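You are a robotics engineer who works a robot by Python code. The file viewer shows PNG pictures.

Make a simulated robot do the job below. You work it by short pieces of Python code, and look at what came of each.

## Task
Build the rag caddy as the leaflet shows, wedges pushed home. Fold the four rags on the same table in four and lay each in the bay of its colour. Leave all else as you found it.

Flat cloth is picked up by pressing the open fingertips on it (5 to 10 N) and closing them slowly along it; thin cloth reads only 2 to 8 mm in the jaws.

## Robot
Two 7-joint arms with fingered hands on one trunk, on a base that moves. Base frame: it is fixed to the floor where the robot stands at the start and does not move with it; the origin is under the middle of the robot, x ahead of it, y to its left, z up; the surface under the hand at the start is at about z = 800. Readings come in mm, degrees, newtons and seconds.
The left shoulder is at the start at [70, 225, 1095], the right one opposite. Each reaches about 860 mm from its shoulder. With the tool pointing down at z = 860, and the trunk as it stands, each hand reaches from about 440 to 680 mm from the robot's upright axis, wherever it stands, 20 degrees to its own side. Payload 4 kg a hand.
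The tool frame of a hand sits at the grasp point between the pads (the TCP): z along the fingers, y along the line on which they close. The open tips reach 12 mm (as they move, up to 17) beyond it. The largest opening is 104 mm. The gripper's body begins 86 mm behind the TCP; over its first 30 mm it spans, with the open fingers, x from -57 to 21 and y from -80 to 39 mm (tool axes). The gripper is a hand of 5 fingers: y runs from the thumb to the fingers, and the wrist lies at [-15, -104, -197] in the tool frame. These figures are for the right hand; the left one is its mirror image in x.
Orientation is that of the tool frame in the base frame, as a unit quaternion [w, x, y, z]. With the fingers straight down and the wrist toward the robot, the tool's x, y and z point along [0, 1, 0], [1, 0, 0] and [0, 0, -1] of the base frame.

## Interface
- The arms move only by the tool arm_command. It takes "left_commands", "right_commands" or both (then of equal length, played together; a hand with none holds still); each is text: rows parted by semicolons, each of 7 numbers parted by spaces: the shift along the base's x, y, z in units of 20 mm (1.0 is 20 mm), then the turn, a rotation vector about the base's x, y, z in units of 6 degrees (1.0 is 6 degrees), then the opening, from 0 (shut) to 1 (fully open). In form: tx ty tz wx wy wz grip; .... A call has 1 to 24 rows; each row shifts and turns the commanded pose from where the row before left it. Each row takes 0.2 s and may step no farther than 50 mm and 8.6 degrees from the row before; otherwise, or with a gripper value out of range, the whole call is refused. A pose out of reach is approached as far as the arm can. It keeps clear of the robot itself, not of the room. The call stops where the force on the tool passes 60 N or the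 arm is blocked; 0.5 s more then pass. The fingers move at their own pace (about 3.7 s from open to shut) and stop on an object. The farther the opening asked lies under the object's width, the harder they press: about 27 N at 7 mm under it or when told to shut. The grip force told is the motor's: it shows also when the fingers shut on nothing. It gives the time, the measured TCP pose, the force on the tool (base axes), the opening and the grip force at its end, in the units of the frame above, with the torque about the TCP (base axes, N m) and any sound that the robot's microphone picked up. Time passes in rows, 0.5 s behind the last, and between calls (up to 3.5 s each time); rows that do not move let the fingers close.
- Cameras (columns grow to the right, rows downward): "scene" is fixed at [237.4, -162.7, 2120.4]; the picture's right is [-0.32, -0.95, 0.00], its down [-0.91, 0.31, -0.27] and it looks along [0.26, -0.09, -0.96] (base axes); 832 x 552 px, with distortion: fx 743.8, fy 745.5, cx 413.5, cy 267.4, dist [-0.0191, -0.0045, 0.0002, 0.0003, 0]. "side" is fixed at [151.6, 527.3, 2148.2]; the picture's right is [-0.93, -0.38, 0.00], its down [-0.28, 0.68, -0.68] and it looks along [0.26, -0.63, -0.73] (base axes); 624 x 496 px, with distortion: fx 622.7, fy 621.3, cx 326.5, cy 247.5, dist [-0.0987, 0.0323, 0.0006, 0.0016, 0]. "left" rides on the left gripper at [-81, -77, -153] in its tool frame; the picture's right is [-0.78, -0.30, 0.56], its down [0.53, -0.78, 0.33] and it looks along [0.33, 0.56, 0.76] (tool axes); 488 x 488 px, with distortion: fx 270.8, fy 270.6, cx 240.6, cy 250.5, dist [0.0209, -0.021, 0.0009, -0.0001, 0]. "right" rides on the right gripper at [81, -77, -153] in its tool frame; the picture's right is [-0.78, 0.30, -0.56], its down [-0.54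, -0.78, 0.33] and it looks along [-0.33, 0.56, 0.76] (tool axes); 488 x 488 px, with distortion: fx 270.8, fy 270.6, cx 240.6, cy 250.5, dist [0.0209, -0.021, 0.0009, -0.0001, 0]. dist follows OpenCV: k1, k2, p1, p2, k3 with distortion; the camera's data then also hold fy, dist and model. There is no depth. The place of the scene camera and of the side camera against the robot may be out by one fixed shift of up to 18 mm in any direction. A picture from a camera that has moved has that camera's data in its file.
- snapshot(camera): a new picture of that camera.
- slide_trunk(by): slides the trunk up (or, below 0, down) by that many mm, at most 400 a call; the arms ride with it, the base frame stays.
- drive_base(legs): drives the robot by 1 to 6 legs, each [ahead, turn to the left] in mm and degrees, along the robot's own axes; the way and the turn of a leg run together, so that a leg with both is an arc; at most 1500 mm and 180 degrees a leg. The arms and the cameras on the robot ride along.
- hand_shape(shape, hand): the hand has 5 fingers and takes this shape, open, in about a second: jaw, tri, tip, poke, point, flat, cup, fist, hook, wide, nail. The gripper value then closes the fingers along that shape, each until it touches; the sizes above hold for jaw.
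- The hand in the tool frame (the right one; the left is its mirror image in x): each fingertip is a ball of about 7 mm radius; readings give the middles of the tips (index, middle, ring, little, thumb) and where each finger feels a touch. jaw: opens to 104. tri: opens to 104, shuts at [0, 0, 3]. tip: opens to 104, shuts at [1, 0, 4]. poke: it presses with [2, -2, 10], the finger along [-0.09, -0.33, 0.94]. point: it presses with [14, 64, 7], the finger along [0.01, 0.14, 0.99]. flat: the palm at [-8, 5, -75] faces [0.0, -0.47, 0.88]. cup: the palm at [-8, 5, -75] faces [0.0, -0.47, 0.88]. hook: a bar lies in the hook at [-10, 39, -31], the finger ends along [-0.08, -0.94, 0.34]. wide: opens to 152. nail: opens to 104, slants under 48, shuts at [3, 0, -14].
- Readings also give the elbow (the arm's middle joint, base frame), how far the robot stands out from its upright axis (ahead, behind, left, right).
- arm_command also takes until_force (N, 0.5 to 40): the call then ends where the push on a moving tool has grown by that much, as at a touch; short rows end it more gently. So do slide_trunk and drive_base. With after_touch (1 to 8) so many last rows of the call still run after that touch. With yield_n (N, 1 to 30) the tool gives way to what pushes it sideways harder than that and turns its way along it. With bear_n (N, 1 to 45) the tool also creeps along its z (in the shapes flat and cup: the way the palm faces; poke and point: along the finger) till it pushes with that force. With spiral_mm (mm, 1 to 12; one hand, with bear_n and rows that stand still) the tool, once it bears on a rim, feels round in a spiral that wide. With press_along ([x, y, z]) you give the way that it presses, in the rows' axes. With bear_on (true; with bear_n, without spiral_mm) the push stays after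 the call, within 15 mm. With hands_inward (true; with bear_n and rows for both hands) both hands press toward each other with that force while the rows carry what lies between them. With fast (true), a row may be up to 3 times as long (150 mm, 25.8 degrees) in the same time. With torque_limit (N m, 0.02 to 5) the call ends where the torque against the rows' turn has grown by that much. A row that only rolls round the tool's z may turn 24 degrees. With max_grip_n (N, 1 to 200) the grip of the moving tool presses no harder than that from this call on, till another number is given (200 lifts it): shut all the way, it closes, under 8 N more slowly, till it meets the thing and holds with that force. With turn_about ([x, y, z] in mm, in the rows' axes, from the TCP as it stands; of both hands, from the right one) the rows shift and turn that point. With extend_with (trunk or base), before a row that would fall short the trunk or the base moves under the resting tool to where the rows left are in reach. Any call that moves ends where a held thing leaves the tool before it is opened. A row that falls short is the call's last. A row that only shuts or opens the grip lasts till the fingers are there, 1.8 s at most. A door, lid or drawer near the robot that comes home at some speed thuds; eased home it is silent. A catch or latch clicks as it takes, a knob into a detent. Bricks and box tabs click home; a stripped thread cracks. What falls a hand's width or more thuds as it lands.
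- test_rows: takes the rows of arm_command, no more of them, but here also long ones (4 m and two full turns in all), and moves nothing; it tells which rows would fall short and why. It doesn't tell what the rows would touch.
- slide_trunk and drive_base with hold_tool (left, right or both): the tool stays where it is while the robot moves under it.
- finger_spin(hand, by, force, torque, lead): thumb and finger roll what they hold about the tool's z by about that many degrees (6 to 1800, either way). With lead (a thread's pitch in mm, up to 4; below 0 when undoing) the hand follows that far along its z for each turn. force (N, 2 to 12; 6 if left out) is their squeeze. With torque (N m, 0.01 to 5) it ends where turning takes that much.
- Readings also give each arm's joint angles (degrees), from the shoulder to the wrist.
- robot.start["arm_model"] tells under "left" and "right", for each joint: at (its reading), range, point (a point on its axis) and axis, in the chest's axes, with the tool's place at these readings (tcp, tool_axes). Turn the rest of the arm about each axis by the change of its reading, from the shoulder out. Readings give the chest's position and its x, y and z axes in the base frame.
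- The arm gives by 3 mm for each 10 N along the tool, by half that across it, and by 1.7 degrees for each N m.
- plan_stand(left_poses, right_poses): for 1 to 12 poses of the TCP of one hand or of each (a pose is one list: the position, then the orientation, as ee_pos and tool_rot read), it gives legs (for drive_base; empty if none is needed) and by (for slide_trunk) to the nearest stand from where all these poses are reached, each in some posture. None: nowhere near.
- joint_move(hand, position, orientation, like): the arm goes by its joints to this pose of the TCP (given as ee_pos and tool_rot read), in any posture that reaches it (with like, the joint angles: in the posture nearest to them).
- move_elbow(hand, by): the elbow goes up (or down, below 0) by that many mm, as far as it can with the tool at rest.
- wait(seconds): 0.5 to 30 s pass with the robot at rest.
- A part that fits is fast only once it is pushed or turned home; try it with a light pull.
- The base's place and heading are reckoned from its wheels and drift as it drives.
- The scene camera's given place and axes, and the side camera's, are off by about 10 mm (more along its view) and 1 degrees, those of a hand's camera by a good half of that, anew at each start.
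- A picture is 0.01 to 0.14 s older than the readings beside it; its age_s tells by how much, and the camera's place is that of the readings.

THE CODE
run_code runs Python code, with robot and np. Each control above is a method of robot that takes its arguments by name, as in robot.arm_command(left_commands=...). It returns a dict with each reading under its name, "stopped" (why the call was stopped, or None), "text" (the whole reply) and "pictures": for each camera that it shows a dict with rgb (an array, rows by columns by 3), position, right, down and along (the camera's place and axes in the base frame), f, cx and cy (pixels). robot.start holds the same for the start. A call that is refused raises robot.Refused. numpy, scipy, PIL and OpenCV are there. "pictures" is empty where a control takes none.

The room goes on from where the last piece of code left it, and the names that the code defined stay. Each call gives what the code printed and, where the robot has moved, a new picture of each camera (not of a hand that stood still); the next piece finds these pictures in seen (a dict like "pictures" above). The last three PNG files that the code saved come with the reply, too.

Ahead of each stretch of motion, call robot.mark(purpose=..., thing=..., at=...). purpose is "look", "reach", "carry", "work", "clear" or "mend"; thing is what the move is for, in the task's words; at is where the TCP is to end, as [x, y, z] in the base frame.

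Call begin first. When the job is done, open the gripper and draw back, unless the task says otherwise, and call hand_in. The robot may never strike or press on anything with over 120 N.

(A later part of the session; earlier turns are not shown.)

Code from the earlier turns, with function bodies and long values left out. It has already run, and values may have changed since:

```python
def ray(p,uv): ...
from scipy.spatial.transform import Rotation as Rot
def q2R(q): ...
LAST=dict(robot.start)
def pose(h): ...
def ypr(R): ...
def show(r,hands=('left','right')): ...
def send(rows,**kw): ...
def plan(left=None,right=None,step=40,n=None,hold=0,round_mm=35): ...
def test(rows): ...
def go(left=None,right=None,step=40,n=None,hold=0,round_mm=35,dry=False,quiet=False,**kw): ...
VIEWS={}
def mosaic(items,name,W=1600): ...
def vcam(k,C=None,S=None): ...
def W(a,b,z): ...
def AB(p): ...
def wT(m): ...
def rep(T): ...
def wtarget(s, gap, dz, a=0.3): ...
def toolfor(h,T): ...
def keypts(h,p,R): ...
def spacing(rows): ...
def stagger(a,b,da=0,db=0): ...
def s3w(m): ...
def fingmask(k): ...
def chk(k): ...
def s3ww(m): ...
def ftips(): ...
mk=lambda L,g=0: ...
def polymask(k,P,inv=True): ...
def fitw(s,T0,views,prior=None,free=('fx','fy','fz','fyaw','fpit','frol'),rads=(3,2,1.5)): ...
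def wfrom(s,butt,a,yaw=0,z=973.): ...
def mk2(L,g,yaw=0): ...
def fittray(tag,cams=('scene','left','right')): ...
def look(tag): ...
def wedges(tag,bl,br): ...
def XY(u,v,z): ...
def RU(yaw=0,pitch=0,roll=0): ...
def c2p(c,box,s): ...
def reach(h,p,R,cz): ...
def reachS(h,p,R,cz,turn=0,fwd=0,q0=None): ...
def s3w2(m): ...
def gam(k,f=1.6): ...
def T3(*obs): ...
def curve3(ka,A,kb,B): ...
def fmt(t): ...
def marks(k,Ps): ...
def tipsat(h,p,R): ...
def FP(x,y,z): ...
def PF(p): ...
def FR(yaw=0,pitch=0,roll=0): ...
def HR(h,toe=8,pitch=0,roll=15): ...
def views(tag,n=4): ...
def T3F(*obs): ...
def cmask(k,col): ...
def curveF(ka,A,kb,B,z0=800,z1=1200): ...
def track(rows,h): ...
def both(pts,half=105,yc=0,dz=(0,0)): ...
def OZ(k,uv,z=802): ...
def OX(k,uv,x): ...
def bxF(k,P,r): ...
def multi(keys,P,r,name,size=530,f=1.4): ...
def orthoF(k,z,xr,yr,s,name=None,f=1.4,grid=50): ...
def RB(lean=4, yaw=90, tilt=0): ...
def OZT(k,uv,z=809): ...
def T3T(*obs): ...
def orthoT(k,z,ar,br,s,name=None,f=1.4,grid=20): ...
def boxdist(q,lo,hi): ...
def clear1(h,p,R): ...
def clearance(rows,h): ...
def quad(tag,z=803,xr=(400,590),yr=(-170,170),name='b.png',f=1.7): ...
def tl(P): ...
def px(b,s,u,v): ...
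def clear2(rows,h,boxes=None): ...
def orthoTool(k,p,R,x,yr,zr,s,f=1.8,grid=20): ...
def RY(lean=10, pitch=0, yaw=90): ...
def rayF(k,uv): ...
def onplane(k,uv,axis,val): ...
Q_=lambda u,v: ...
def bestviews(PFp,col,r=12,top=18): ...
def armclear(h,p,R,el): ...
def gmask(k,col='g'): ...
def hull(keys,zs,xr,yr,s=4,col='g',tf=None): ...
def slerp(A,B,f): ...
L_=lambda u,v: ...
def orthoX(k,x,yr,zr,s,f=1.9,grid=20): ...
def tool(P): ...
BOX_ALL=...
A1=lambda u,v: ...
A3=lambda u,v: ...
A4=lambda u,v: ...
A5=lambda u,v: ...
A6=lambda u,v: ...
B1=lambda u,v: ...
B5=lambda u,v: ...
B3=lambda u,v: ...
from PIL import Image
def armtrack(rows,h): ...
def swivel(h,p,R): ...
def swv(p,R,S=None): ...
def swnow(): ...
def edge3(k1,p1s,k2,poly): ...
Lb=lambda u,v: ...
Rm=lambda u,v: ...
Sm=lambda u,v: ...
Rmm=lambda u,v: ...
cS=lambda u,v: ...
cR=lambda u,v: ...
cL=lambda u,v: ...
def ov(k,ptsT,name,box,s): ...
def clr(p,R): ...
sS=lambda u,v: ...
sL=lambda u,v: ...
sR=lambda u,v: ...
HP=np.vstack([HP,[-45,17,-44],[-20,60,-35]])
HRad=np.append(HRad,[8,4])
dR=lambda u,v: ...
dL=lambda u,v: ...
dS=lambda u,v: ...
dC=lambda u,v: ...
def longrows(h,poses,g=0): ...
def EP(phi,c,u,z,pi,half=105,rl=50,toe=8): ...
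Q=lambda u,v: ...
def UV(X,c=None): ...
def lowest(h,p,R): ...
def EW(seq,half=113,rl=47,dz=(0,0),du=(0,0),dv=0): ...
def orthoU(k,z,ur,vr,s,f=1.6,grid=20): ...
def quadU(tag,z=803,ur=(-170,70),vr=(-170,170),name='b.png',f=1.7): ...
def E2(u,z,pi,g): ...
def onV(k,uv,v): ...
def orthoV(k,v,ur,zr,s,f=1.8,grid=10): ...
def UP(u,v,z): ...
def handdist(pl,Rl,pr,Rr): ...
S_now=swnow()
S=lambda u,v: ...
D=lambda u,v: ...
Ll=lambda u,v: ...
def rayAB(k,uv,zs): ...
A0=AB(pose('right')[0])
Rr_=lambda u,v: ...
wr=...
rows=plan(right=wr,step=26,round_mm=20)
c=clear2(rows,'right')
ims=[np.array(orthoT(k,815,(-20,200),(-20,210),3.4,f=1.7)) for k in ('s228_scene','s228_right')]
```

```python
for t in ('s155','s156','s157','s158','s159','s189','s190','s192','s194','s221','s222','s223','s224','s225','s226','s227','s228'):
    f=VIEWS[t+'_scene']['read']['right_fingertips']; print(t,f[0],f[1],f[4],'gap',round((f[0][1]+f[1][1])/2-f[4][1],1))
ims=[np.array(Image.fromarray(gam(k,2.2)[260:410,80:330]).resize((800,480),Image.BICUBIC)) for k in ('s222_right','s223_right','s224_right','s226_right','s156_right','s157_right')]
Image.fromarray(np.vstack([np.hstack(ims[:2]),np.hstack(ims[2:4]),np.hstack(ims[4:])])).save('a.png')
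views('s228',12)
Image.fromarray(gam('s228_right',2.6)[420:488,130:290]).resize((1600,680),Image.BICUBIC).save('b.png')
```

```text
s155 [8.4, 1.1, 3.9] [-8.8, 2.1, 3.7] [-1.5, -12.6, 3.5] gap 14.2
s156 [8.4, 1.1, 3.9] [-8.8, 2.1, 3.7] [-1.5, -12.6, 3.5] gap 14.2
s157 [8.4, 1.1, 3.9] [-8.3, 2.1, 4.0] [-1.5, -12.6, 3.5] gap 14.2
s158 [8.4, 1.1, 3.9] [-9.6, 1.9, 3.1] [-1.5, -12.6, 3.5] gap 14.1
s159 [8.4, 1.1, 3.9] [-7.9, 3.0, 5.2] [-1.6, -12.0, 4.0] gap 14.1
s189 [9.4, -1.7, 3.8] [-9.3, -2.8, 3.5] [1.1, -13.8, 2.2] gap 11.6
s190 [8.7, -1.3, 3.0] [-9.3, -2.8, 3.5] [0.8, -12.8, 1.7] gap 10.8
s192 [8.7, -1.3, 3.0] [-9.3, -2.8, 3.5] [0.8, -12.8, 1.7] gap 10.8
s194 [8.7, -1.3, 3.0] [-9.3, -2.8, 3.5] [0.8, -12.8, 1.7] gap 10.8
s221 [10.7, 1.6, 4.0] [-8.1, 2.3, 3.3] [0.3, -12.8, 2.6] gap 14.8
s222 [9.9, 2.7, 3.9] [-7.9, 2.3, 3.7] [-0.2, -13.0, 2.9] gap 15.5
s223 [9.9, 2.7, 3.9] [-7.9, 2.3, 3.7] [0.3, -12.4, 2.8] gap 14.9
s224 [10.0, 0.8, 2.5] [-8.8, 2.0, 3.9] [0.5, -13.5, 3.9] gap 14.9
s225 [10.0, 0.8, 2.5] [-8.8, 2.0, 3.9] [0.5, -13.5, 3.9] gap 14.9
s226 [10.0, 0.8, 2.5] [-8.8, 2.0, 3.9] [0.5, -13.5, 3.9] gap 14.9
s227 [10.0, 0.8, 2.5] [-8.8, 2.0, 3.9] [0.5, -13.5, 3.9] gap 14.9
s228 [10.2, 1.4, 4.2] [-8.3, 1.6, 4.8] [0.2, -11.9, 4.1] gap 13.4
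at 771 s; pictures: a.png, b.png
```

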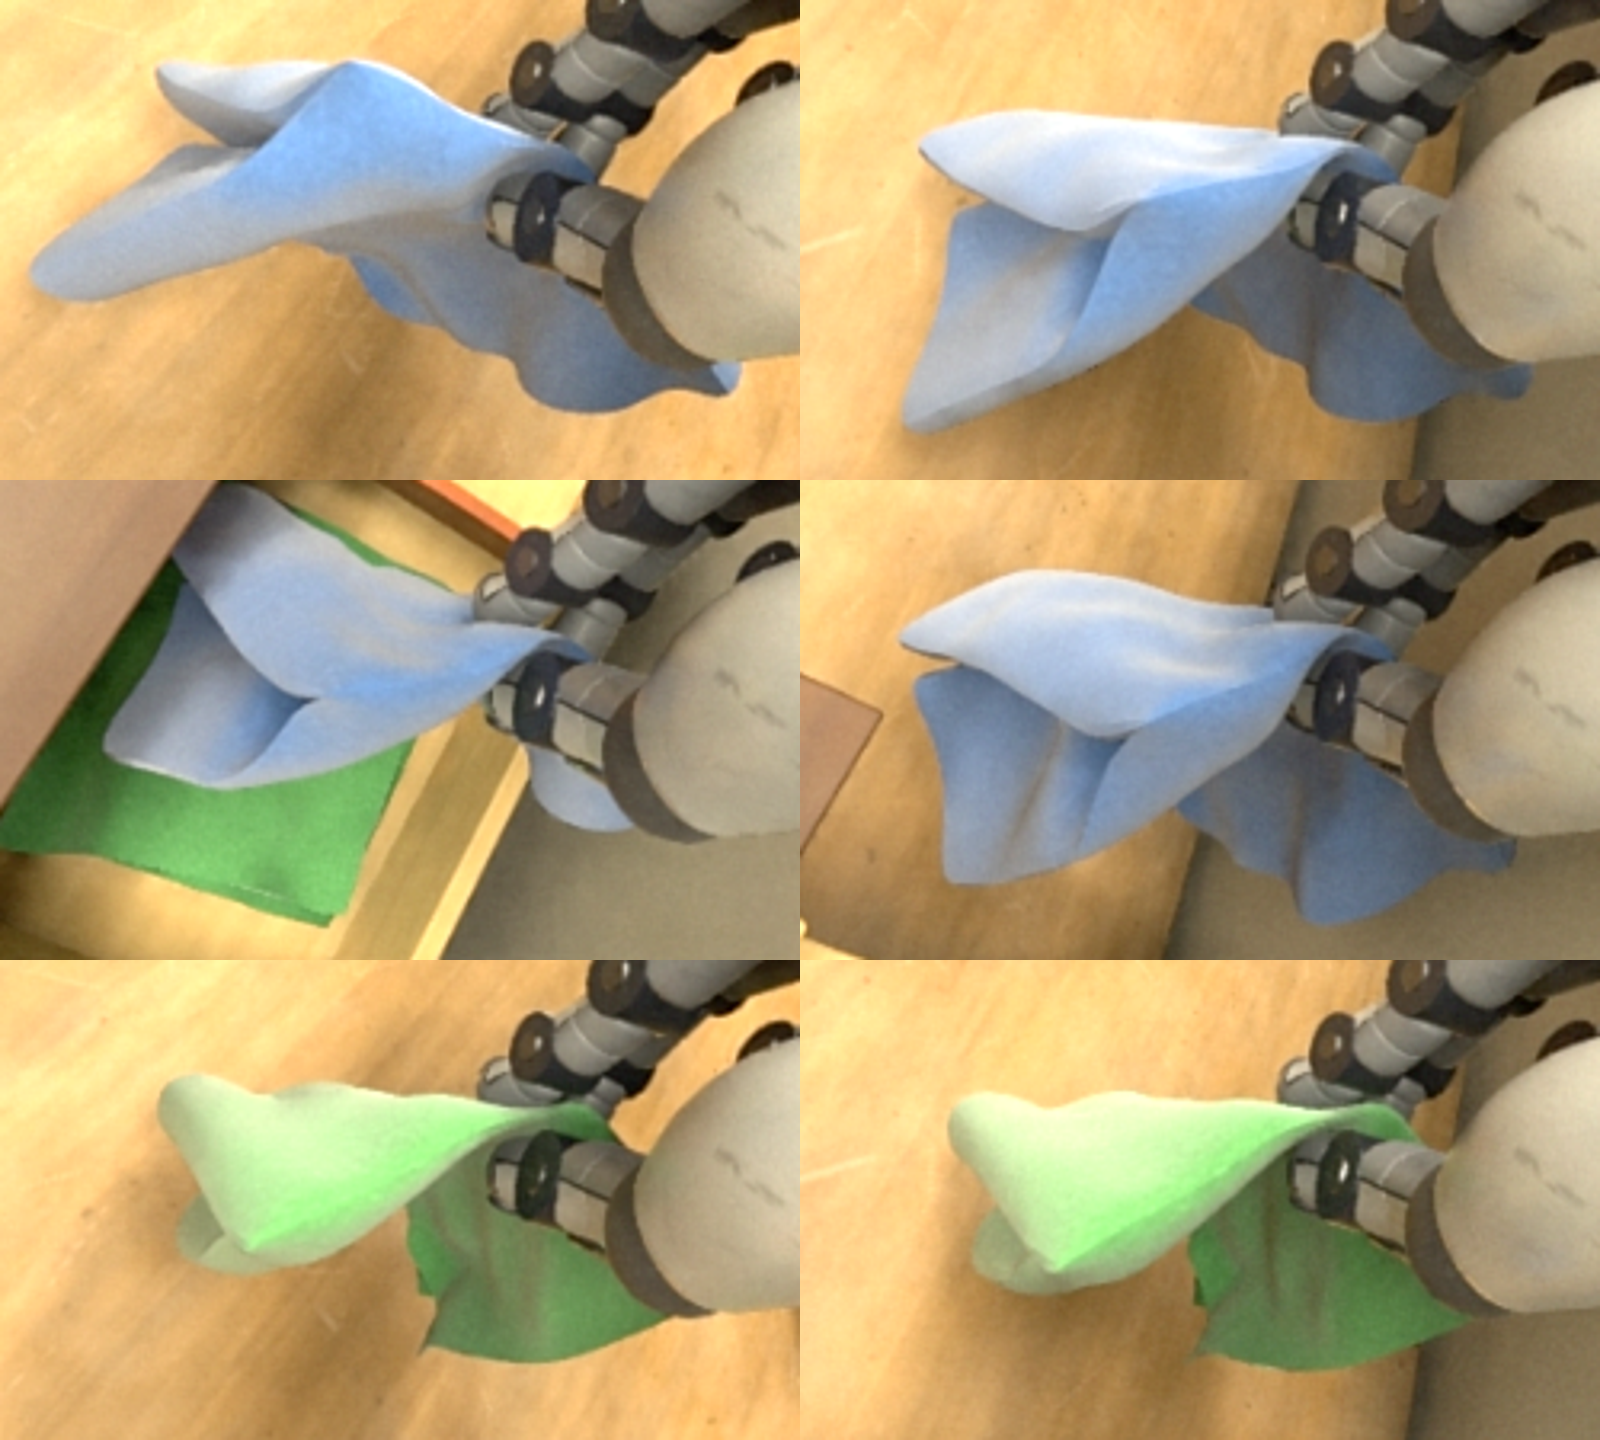

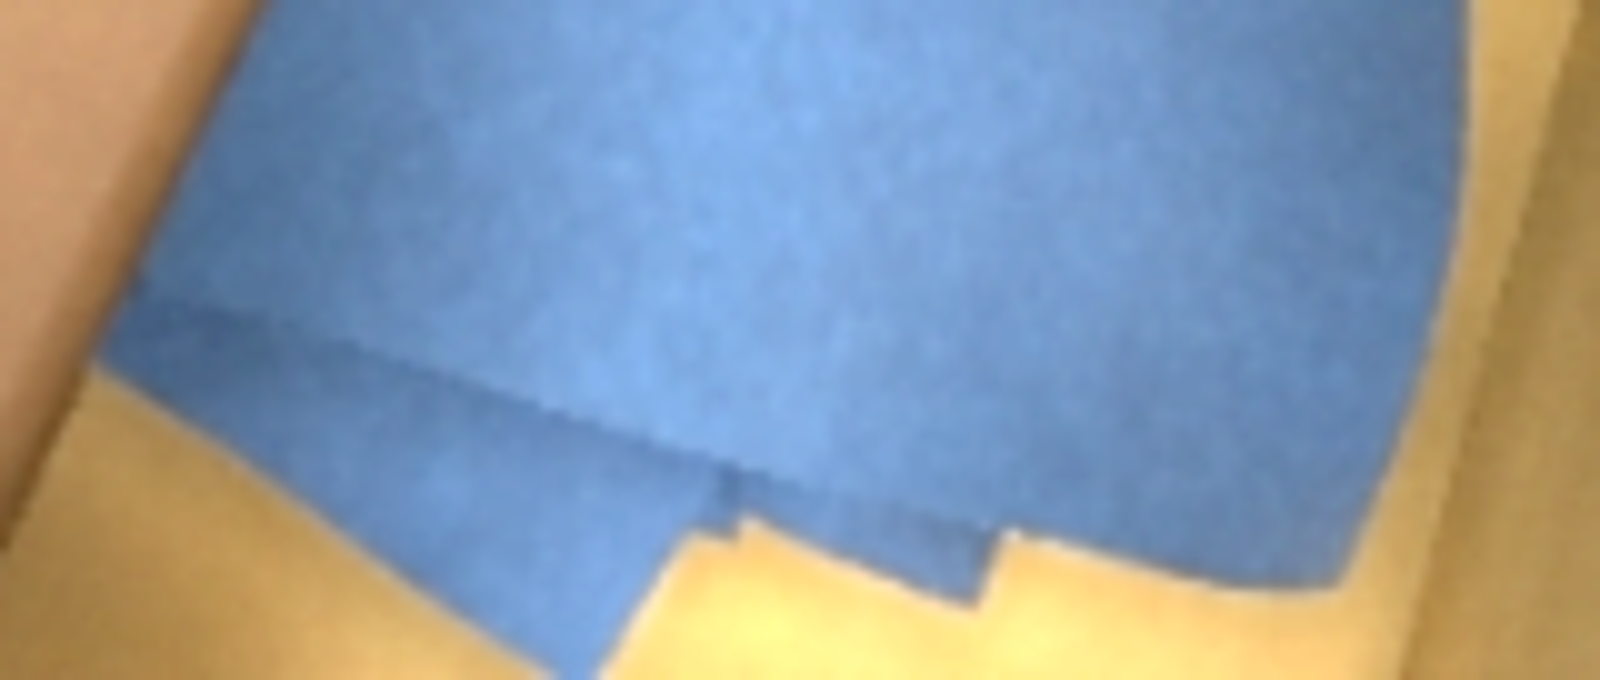

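```python
wr=[(W(86,138,856),RY(5,5,92),0.2),(W(86,143,872),RY(5,4,92),0.2),(W(87,168,915),RY(5,3,92),0.2)]
rows=plan(right=wr,step=18,round_mm=12); rows['right']=[[0]*6+[0.2]]+rows['right']; c=clear2(rows,'right'); print(c)
robot.mark(purpose='clear',thing='blue rag',at=list(wr[-1][0]))
r=send(rows); show(r,['right'])
```

```text
[(3, 10, 8), (5, 10, 8), (14, 9, 8), (19, 9, 8), (20, 14, 15), (20, 14, 15), (19, 14, 15)]
t 773.6 stopped: None
  right [713.0, -451.5, 915.2] ypr [79.   3.2  5.5] F [-2.1, -2.4, -0.5] M [0.29, -0.16, -0.37] w 20.2 gf 0.1 q [ 81.  47. -81.  63. 116. -78. -62.] el [428.0, -631.0, 1119.0]
  > right joints allow a turn about the tool's z of: [220.0, -40.0]
  > stops so far: 1, the hardest at 83 N
at 774 s; pictures: scene, right, side
```

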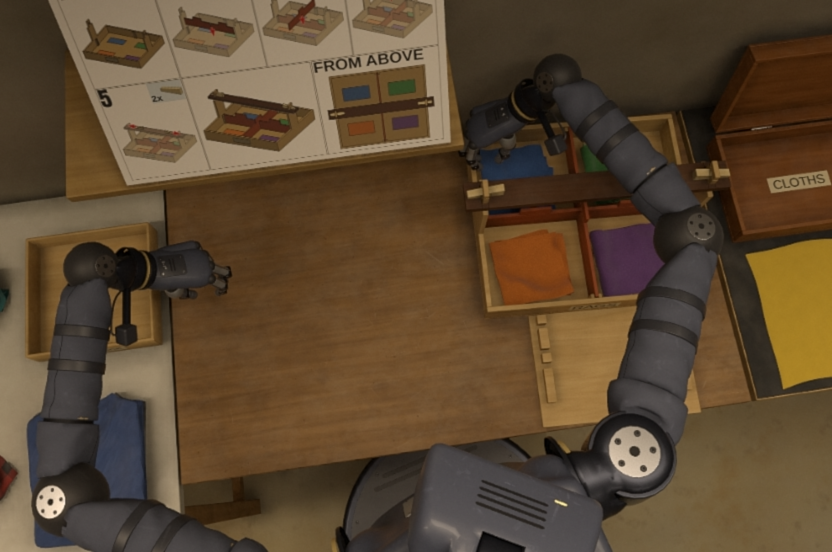

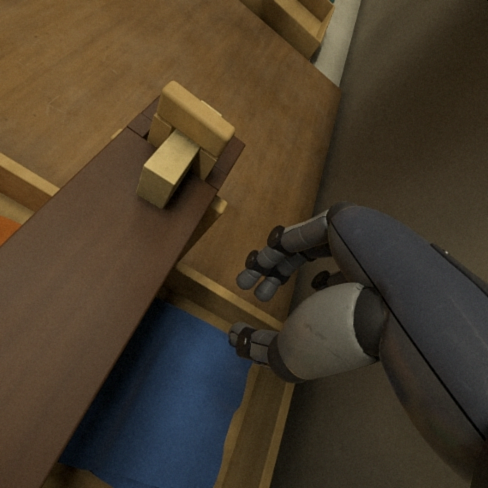

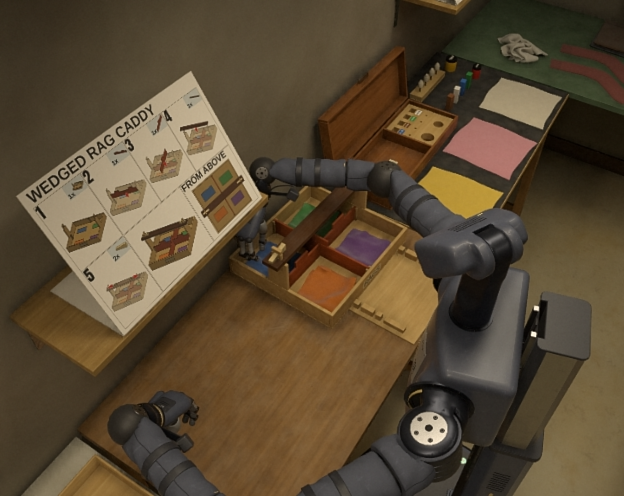

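```python
views('s229',2); views('s229',8)
print(AB(pose('right')[0]))
ims=[np.array(orthoT(k,813,(-20,200),(-20,210),3.4,f=1.8)) for k in ('s229_scene','s229_right')]
Image.fromarray(np.hstack(ims)).save('b.png')
Image.fromarray(gam('s229_right',2.2)[250:488,40:320]).resize((1260,1071),Image.BICUBIC).save('a.png')
```

```text
[ 87.4 167.7 915.2]
at 774 s; pictures: b.png, a.png
```

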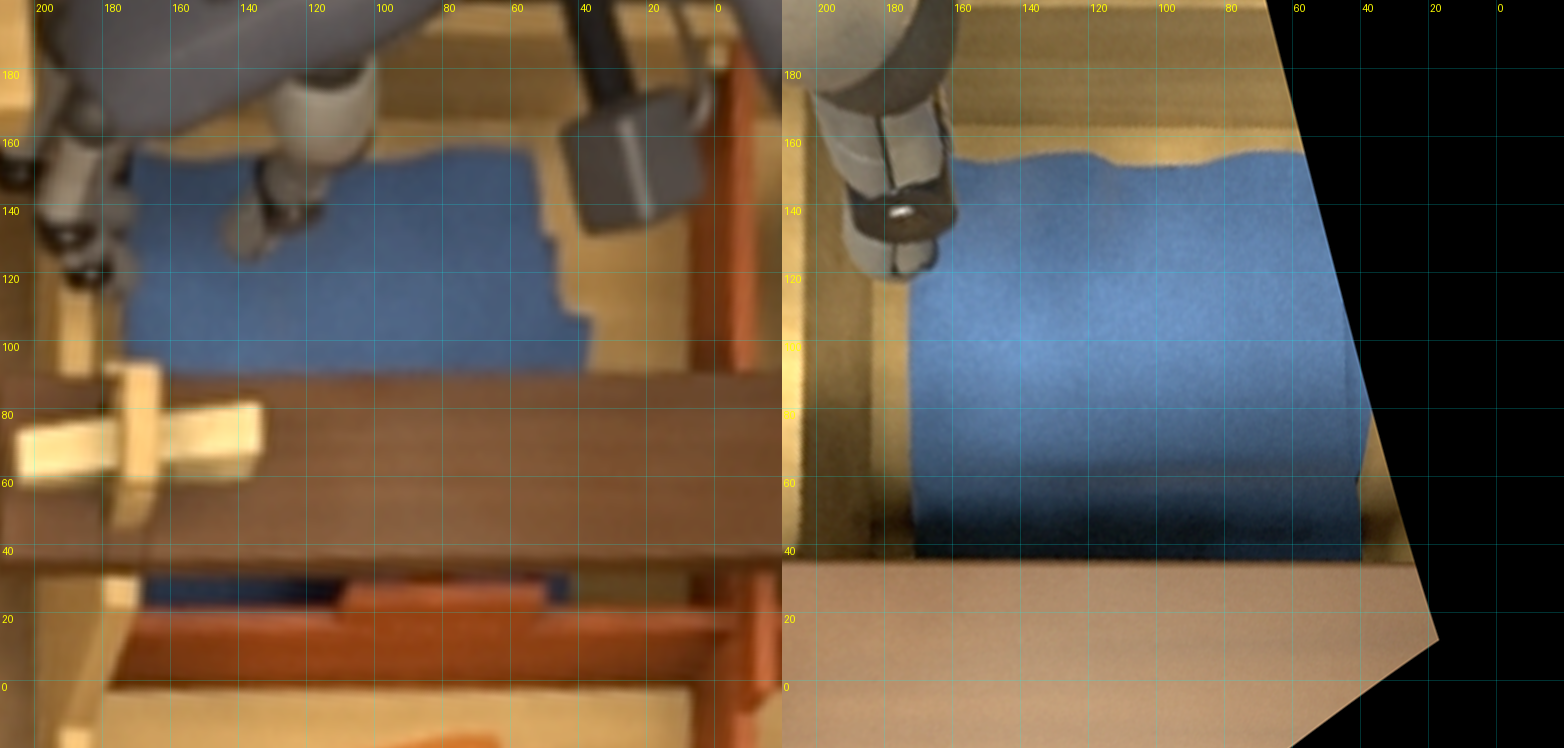

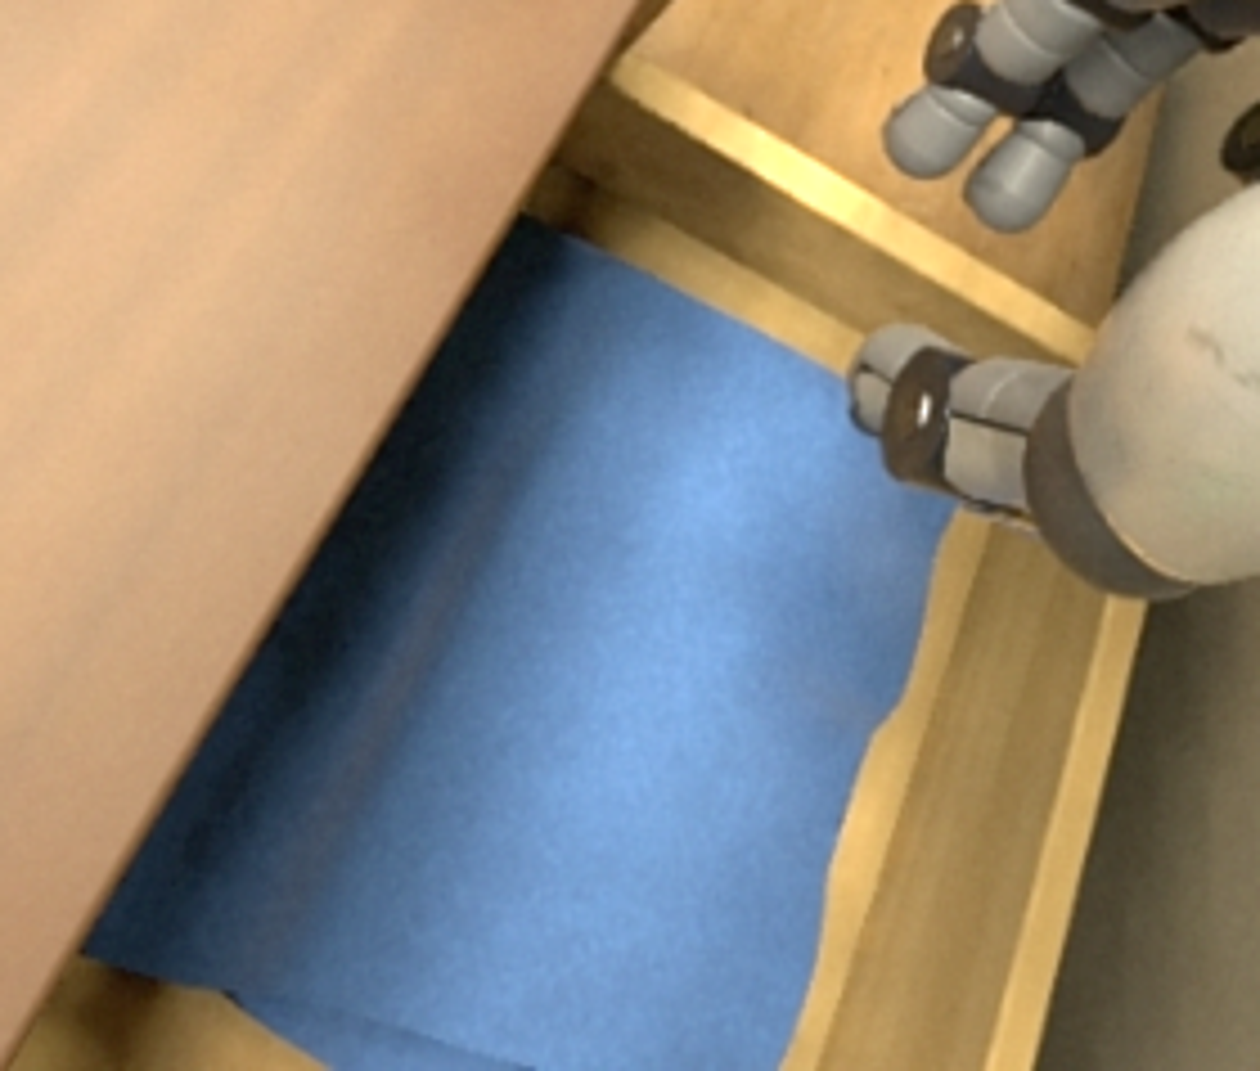

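```python
rd=VIEWS['s199_scene']['read']; print(AB(np.array(rd['right_ee_pos'])),ypr(q2R(rd['right_tool_rot'])),clr(np.array(rd['right_ee_pos']),q2R(rd['right_tool_rot'])))
HPc=HP.astype(float).copy(); HRc=HRad.copy()
HPc[0]=[0,-17,5];HPc[1]=[0,-29,-12];HPc[2]=[0,-42,-50];HPc[9]=[0,12,5];HPc[10]=[0,31,-12];HPc[11]=[0,60,-35];HPc[22]=[-20,54,-35]
HPc=np.vstack([HPc,[[20,58,-40],[22,45,-82],[24,0,-100],[24,-60,-100],[-18,30,-12],[18,30,-12],[-16,3,5],[50,-90,-172]]]); HRc=np.r_[HRc,[0,0,0,0,0,0,0,8]]
def clrc(p,R):
    Q=np.array([AB(p+R@q) for q in HPc]); return min((round(boxdist(q,lo,hi)-rad),i,j) for i,(q,rad) in enumerate(zip(Q,HRc)) for j,(lo,hi) in enumerate(BOX_ALL))
IDX=np.array([9.9,2.8,3.8]); MID=np.array([-8,3.7,5.5]); THB=np.array([0.1,-9.1,5.4])
res=[]
for yaw in range(60,131,10):
  for pit in range(5,41,5):
    for ln in range(-20,11,5):
        R=RY(ln,pit,yaw)
        zi,zm,zt=(R@IDX)[2],(R@MID)[2],(R@THB)[2]
        tipv=IDX if zi<=zm else MID
        c=[clrc(W(a,37,817)-R@tipv,R) for a in (97,132)]
        res.append((min(c)[0],yaw,pit,ln,'idx' if zi<=zm else 'mid',round(abs(zi-zm),1),round(zt-min(zi,zm),1),c))
res.sort(key=lambda t:-t[0])
for r_ in res[:25]: print(r_)
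```

```text
[109.9 103.1 820.2] [91.9  3.  -0.2] [(7, 18, 0), (9, 19, 12), (10, 21, 7), (14, 22, 8)]
(16, 130, 40, 5, 'mid', np.float64(3.1), np.float64(8.3), [(16, 0, 10), (16, 0, 10)])
(15, 130, 35, 0, 'mid', np.float64(1.9), np.float64(7.4), [(15, 0, 10), (15, 0, 10)])
(15, 130, 35, 5, 'mid', np.float64(3.1), np.float64(7.4), [(15, 0, 10), (15, 0, 10)])
(14, 120, 35, 0, 'mid', np.float64(1.9), np.float64(7.4), [(14, 1, 10), (14, 1, 10)])
(13, 130, 30, 0, 'mid', np.float64(1.9), np.float64(6.5), [(13, 1, 10), (13, 1, 10)])
(12, 120, 30, 0, 'mid', np.float64(1.9), np.float64(6.5), [(12, 1, 10), (12, 1, 10)])
(12, 120, 40, 0, 'mid', np.float64(1.9), np.float64(8.3), [(12, 18, 0), (12, 18, 0)])
(12, 120, 40, 5, 'mid', np.float64(3.2), np.float64(8.5), [(16, 0, 10), (12, 21, 7)])
(12, 130, 40, 0, 'mid', np.float64(1.9), np.float64(8.3), [(12, 18, 0), (13, 18, 0)])
(12, 130, 40, 10, 'mid', np.float64(4.3), np.float64(8.2), [(16, 0, 10), (12, 19, 12)])
(11, 120, 35, 5, 'mid', np.float64(3.3), np.float64(7.6), [(14, 1, 10), (11, 21, 7)])
(11, 130, 25, 0, 'mid', np.float64(1.9), np.float64(5.5), [(11, 1, 10), (11, 1, 10)])
(10, 120, 25, 0, 'mid', np.float64(1.9), np.float64(5.5), [(10, 1, 10), (10, 1, 10)])
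(10, 130, 25, -5, 'mid', np.float64(0.7), np.float64(5.6), [(10, 18, 0), (11, 1, 10)])
(9, 120, 25, -5, 'mid', np.float64(0.6), np.float64(5.4), [(9, 18, 0), (10, 1, 10)])
(9, 130, 20, -5, 'mid', np.float64(0.7), np.float64(4.6), [(9, 1, 10), (9, 1, 10)])
(9, 130, 30, -5, 'mid', np.float64(0.7), np.float64(6.5), [(9, 18, 0), (12, 18, 0)])
(8, 120, 20, -5, 'mid', np.float64(0.6), np.float64(4.4), [(8, 1, 10), (8, 1, 10)])
(8, 120, 30, -5, 'mid', np.float64(0.6), np.float64(6.3), [(8, 18, 0), (9, 18, 0)])
(7, 110, 30, -5, 'mid', np.float64(0.4), np.float64(6.1), [(7, 18, 0), (7, 18, 0)])
(7, 130, 15, -5, 'mid', np.float64(0.7), np.float64(3.5), [(7, 1, 10), (7, 1, 10)])
(6, 110, 25, -5, 'mid', np.float64(0.5), np.float64(5.2), [(8, 18, 0), (6, 21, 7)])
(6, 110, 35, -5, 'mid', np.float64(0.4), np.float64(7.0), [(6, 18, 0), (6, 18, 0)])
(6, 110, 40, 0, 'mid', np.float64(1.9), np.float64(8.3), [(12, 18, 0), (6, 21, 7)])
(6, 120, 15, -5, 'mid', np.float64(0.5), np.float64(3.3), [(6, 1, 10), (6, 1, 10)])
at 774 s; pictures: none, as the robot has not moved
```

```python
def clear3(rows):
    p,R=pose('right'); out=[]
    for r_ in rows['right']:
        p=p+np.array(r_[:3])*20; R=Rot.from_rotvec(np.radians(np.array(r_[3:6])*6)).as_matrix()@R; out.append(clrc(p,R))
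    return out
for yaw,pit in ((122,24),(128,24)):
    Rd=RY(0,pit,yaw); at=lambda a,b,z:W(a,b,z)-Rd@MID
    wr=[(W(95,85,895),RY(3,12,106),0),(at(97,39,850),Rd,0),(at(97,37.5,828),Rd,0),(at(97,37.5,817),Rd,0),(at(132,40,817),Rd,0)]
    rows=plan(right=wr,step=26,round_mm=10); print(yaw,pit,len(rows['right']),clear3(rows),test(rows)[:300]); print([swv(w[0],w[1],S_now) for w in wr[-2:]])
```

```text
122 24 12 [(20, 14, 15), (27, 14, 15), (23, 19, 12), (21, 19, 12), (25, 19, 12), (28, 24, 0), (32, 24, 0), (21, 0, 10), (14, 0, 10), (10, 1, 10), (12, 1, 10), (12, 1, 10)] every row is in reach
right fingertips at the last pose, as now bent (base frame): [[706.0, -579.0, 813.0], [723.0, -573.0, 813.0], [738.0, -566.0, 878.0], [748.0, -562.0, 884.0], [726.0, -607.0, 828.0]]
[(564, 152, [36, 36, 36, 36, 12, -12, -21]), (598, 115, [1, 1, 1, 1, 1, -2, -11])]
128 24 13 [(20, 14, 15), (27, 14, 15), (23, 19, 12), (21, 19, 12), (23, 19, 12), (27, 19, 12), (28, 24, 0), (30, 0, 10), (20, 0, 10), (15, 0, 10), (11, 1, 10), (12, 1, 10), (11, 19, 12)] every row is in reach
right fingertips at the last pose, as now bent (base frame): [[706.0, -581.0, 812.0], [722.0, -573.0, 812.0], [736.0, -565.0, 877.0], [746.0, -560.0, 884.0], [728.0, -607.0, 828.0]]
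[(565, 151, [35, 35, 35, 35, 12, -12, -21]), (599, 114, [0, 0, 0, 0, 0, -2, -10])]
at 774 s; pictures: scene, side
```

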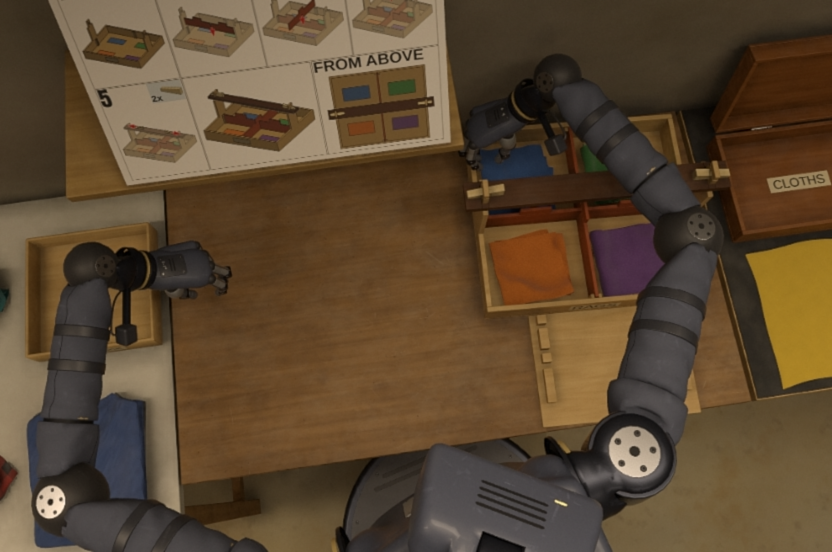

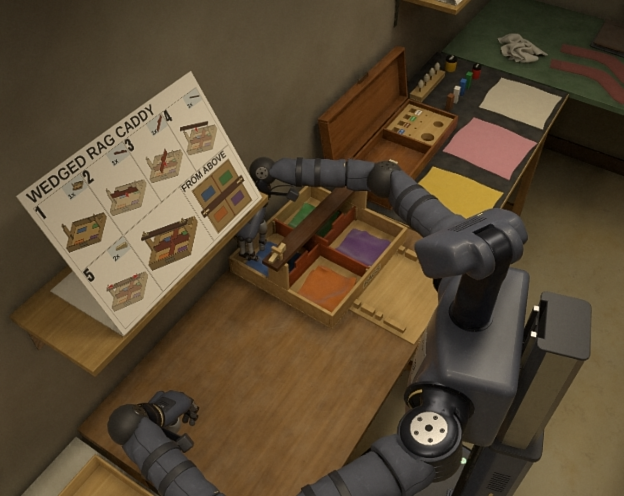

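```python
Rd=RY(0,25,121); at=lambda a,b,z:W(a,b,z)-Rd@MID
wr=[(W(95,85,895),RY(3,12,106),0),(at(97,39,850),Rd,0),(at(97,37.5,829),Rd,0)]
rows=plan(right=wr,step=26,round_mm=14); c=clear3(rows); print(c)
if 'every row' in test(rows) and min(c)[0]>=10:
    robot.mark(purpose='mend',thing='blue rag: slide the inner corner into line',at=list(at(97,37.5,817)))
    r=go(right=wr,step=26,round_mm=14); swnow(); print(r['right_fingertips'])
```

```text
[(20, 14, 15), (25, 14, 15), (24, 19, 12), (21, 19, 12), (23, 19, 12), (28, 19, 12), (30, 24, 0), (29, 0, 10), (18, 0, 10), (14, 0, 10), (10, 1, 10)]
t 776.1 stopped: None
  right [685.7, -583.8, 835.7] ypr [107.7  24.6  -0.3] F [-1.1, -0.6, -0.3] M [0.05, -0.18, 0.19] w 0.0 gf 2.9 q [ 78.  53. -87.  65.  99. -81. -94.] el [403.0, -656.0, 1109.0]
  > right joints allow a turn about the tool's z of: [240.0, -90.0]
  > stops so far: 1, the hardest at 83 N
swivel 88.0 chest [  90.9 -199.7 1151.3] clear (38, np.float64(0.0), 12)
[[9.1, 4.1, 4.1], [-8.2, 5.4, 4.3], [-25.1, -6.4, -61.5], [-37.5, -7.2, -67.5], [-0.1, -3.0, 3.0]]
at 776 s; pictures: scene, right, side
```

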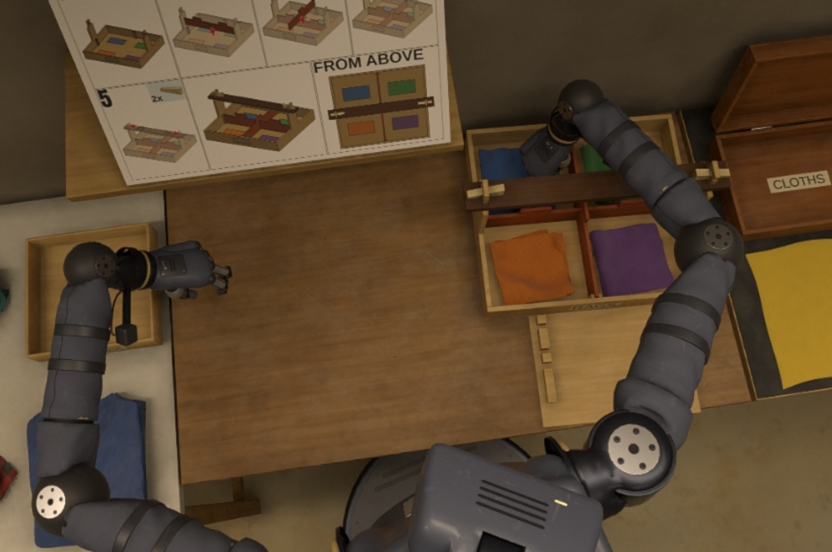

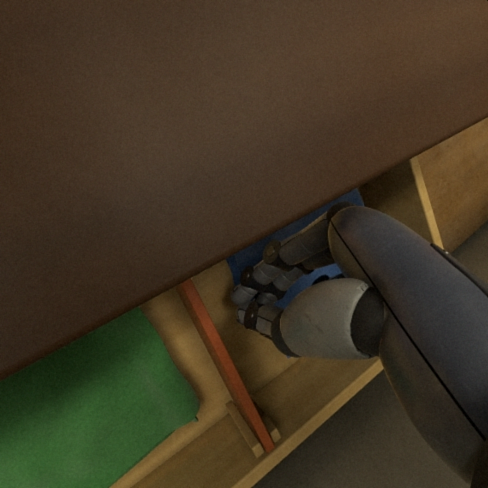

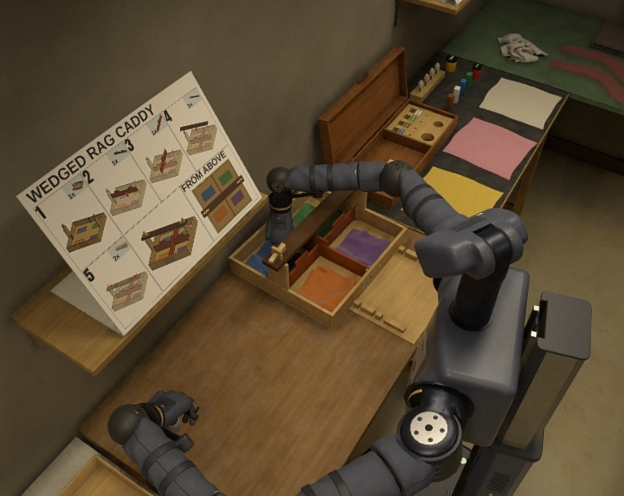

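```python
views('s230',2); views('s230',8)
p,R=pose('right'); print([AB(p+R@np.array(t)).round(1) for t in LAST['right_fingertips']])
ims=[np.array(orthoT(k,811,(20,180),(0,130),5.6,f=1.9,grid=10)) for k in ('s230_scene','s230_right')]
Image.fromarray(np.hstack(ims)).save('b.png')
Image.fromarray(gam('s230_right',2.0)[150:420,100:380]).resize((1120,1080),Image.BICUBIC).save('a.png')
```

```text
[array([ 81.9,  29.8, 830.2]), array([ 96.2,  39.6, 829.6]), array([101.9,  62.4, 894.4]), array([111.6,  70.3, 900.2]), array([ 92.9,  29.3, 834.2])]
at 776 s; pictures: b.png, a.png
```

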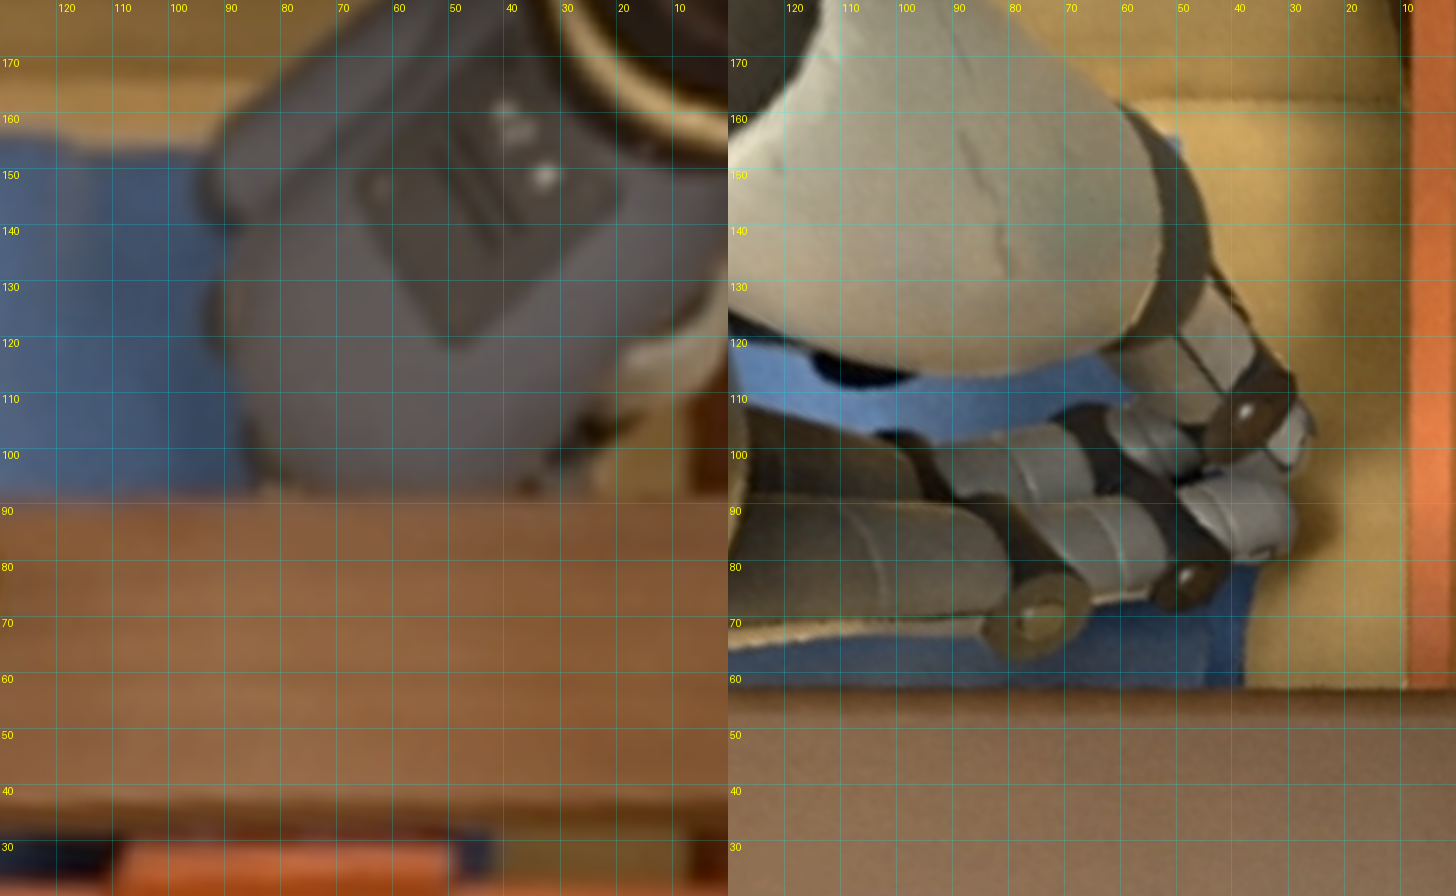

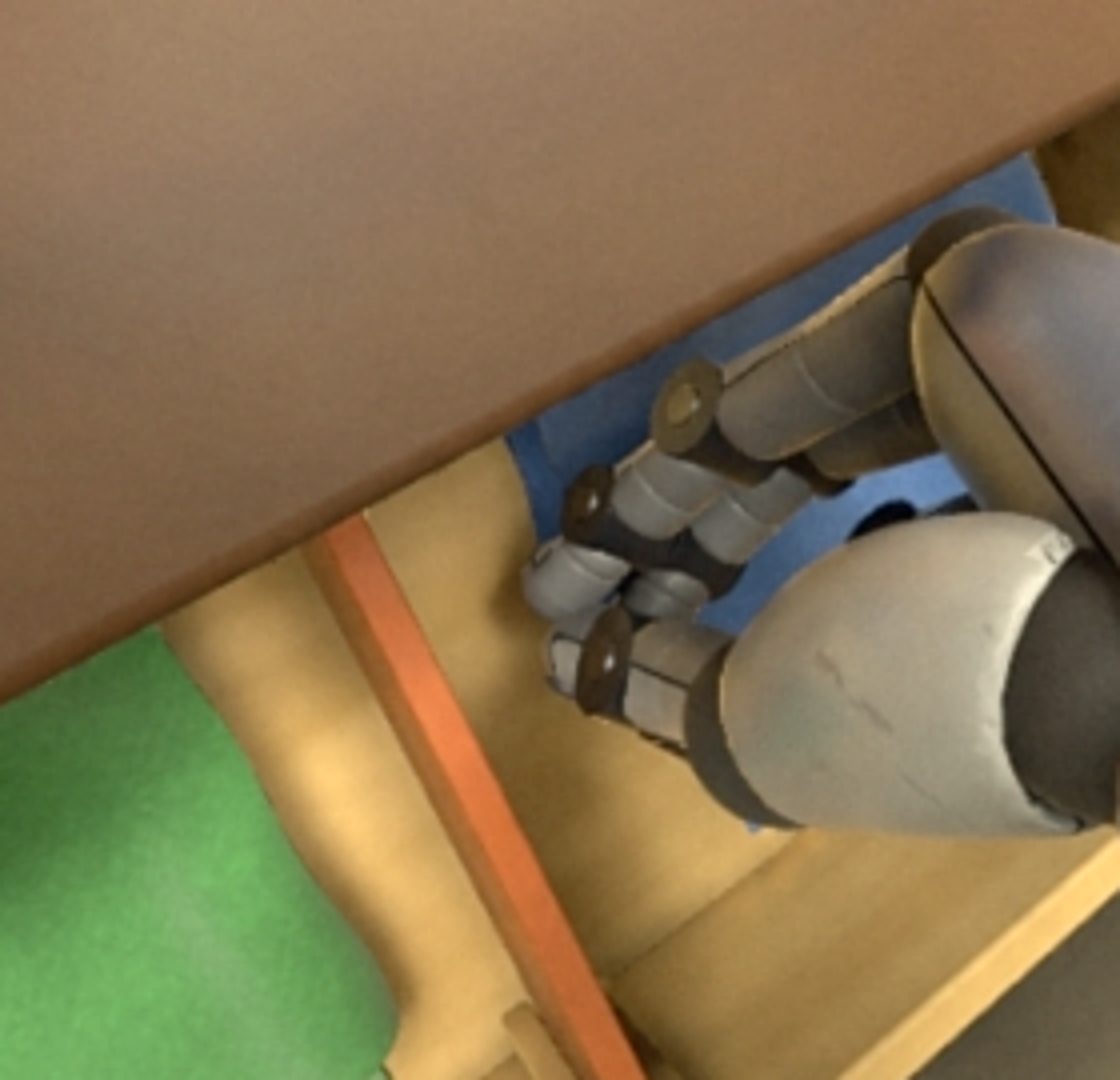

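```python
MID=np.array([-8.2,5.4,4.3])
robot.mark(purpose='mend',thing='blue rag: slide the inner corner into line',at=list(at(130,40,816)))
r=go(right=[(at(96.5,37.5,817.5),Rd,0)],n=3,quiet=True)
d=(W(20,2,0)-W(0,0,0))/5/20
r=send({'right':[[0]*6+[0]]*3+[[d[0],d[1],0,0,0,0,0]]*5},bear_n=4,press_along=[0,0,-1]); show(r,['right'])
p,R=pose('right'); print([AB(p+R@np.array(t)).round(1) for t in LAST['right_fingertips']])
views('s231',2); views('s231',8)
ims=[np.array(orthoT(k,811,(0,190),(0,200),3.9,f=1.9,grid=10)) for k in ('s231_scene','s231_right')]
Image.fromarray(np.hstack(ims)).save('b.png')
```

```text
t 779.1 stopped: None
  right [704.8, -587.3, 817.5] ypr [107.9  24.9  -0.1] F [-4.6, -0.8, 4.3] M [-0.07, -0.38, 0.04] w 0.0 gf 26.5 q [ 77.  48. -87.  56.  99. -81. -98.] el [420.0, -635.0, 1098.0]
  > right joints allow a turn about the tool's z of: [250.0, -80.0]
  > stops so far: 1, the hardest at 83 N
[array([104.2,  29.9, 815.6]), array([121.2,  35. , 821.7]), array([119.5,  66.3, 878.5]), array([128.4,  73.9, 883. ]), array([104.4,  44.5, 815.2])]
at 779 s; pictures: scene, right, side, b.png
```

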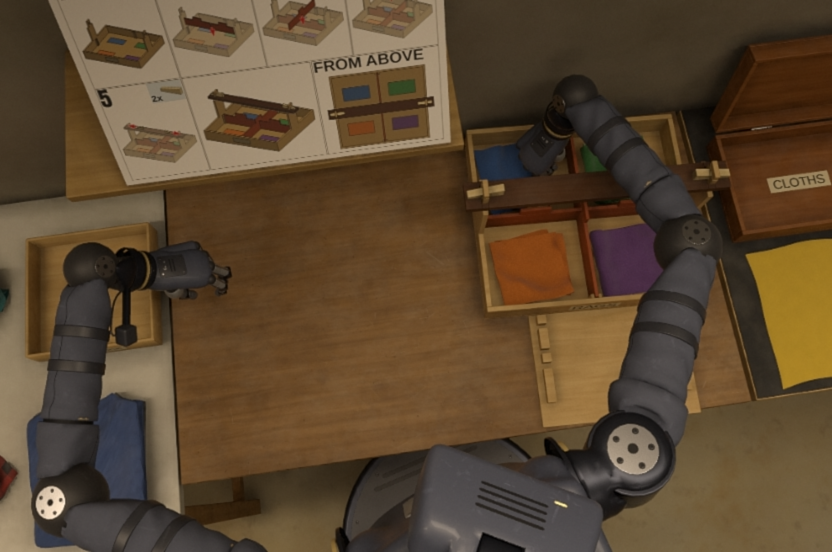

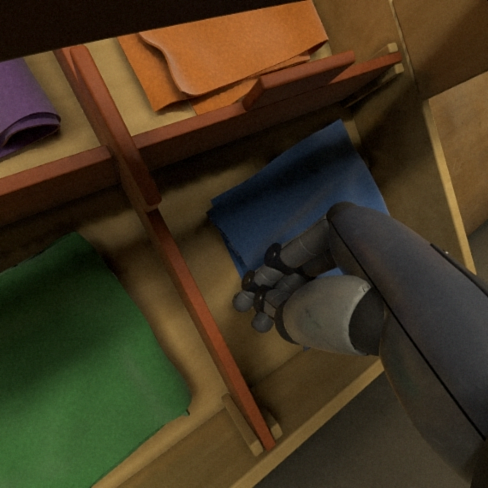

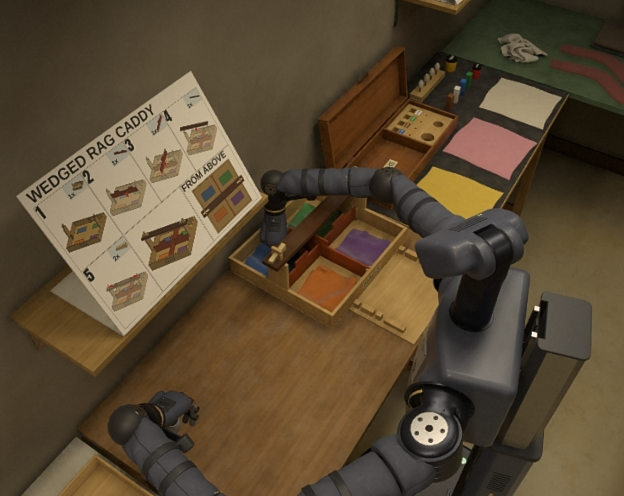

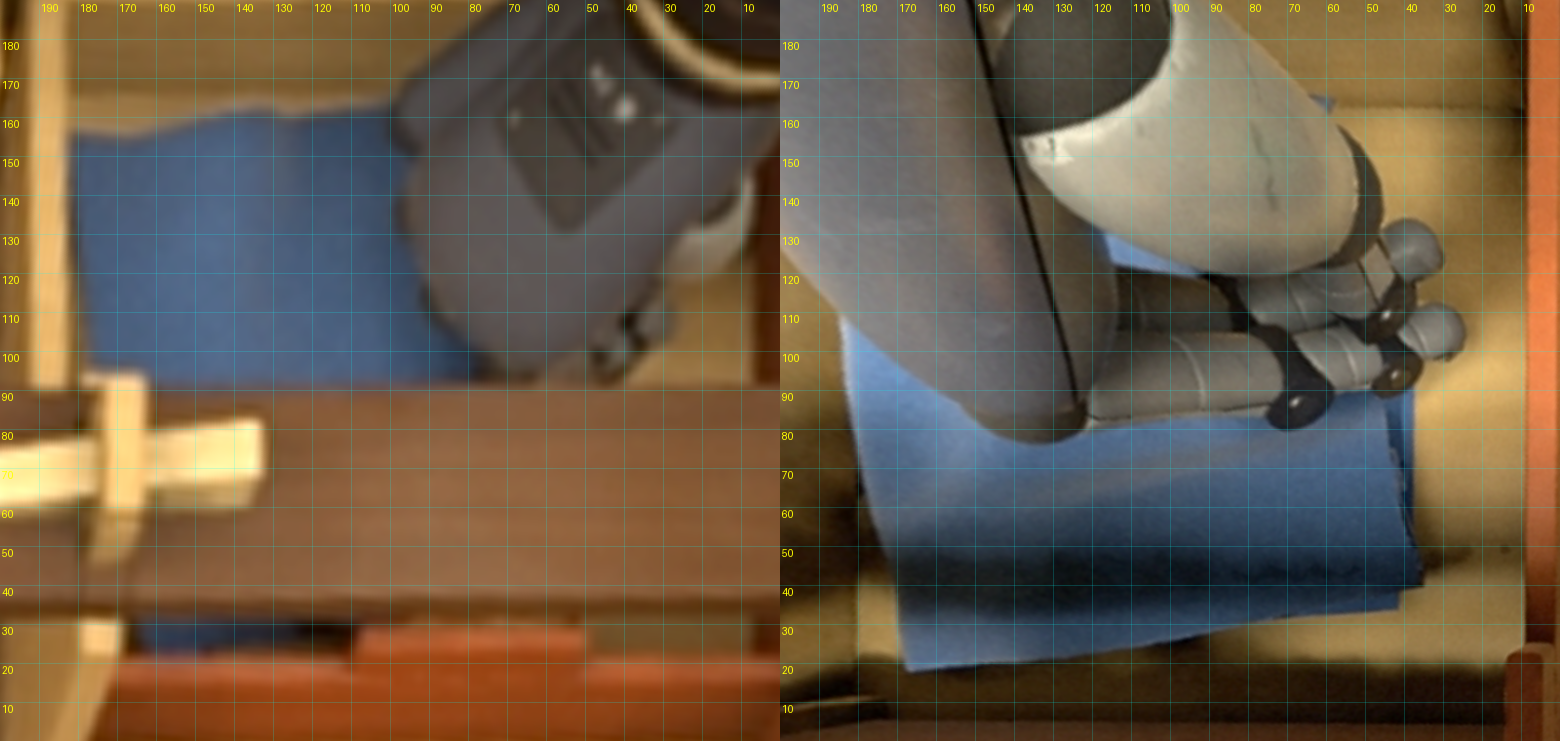

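```python
print(LAST['right_fingertips'],[l for l in LAST['text'].split('\n') if 'touch' in l or 'feel' in l], AB(vcam('s231_right')['position']))
Image.fromarray(gam('s231_right',2.4)[170:390,180:360]).resize((1080,1320),Image.BICUBIC).save('a.png')
Image.fromarray(gam('s231_right',1.8)[0:180,0:400]).resize((1600,720),Image.BICUBIC).save('b.png')
```

```text
[[7.1, 0.7, 1.8], [-10.2, -5.8, -1.9], [-24.9, -4.7, -65.1], [-36.4, -4.8, -70.0], [-0.7, 12.1, -3.1]] [] [ 37.6 -14.4 981.9]
at 779 s; pictures: a.png, b.png
```

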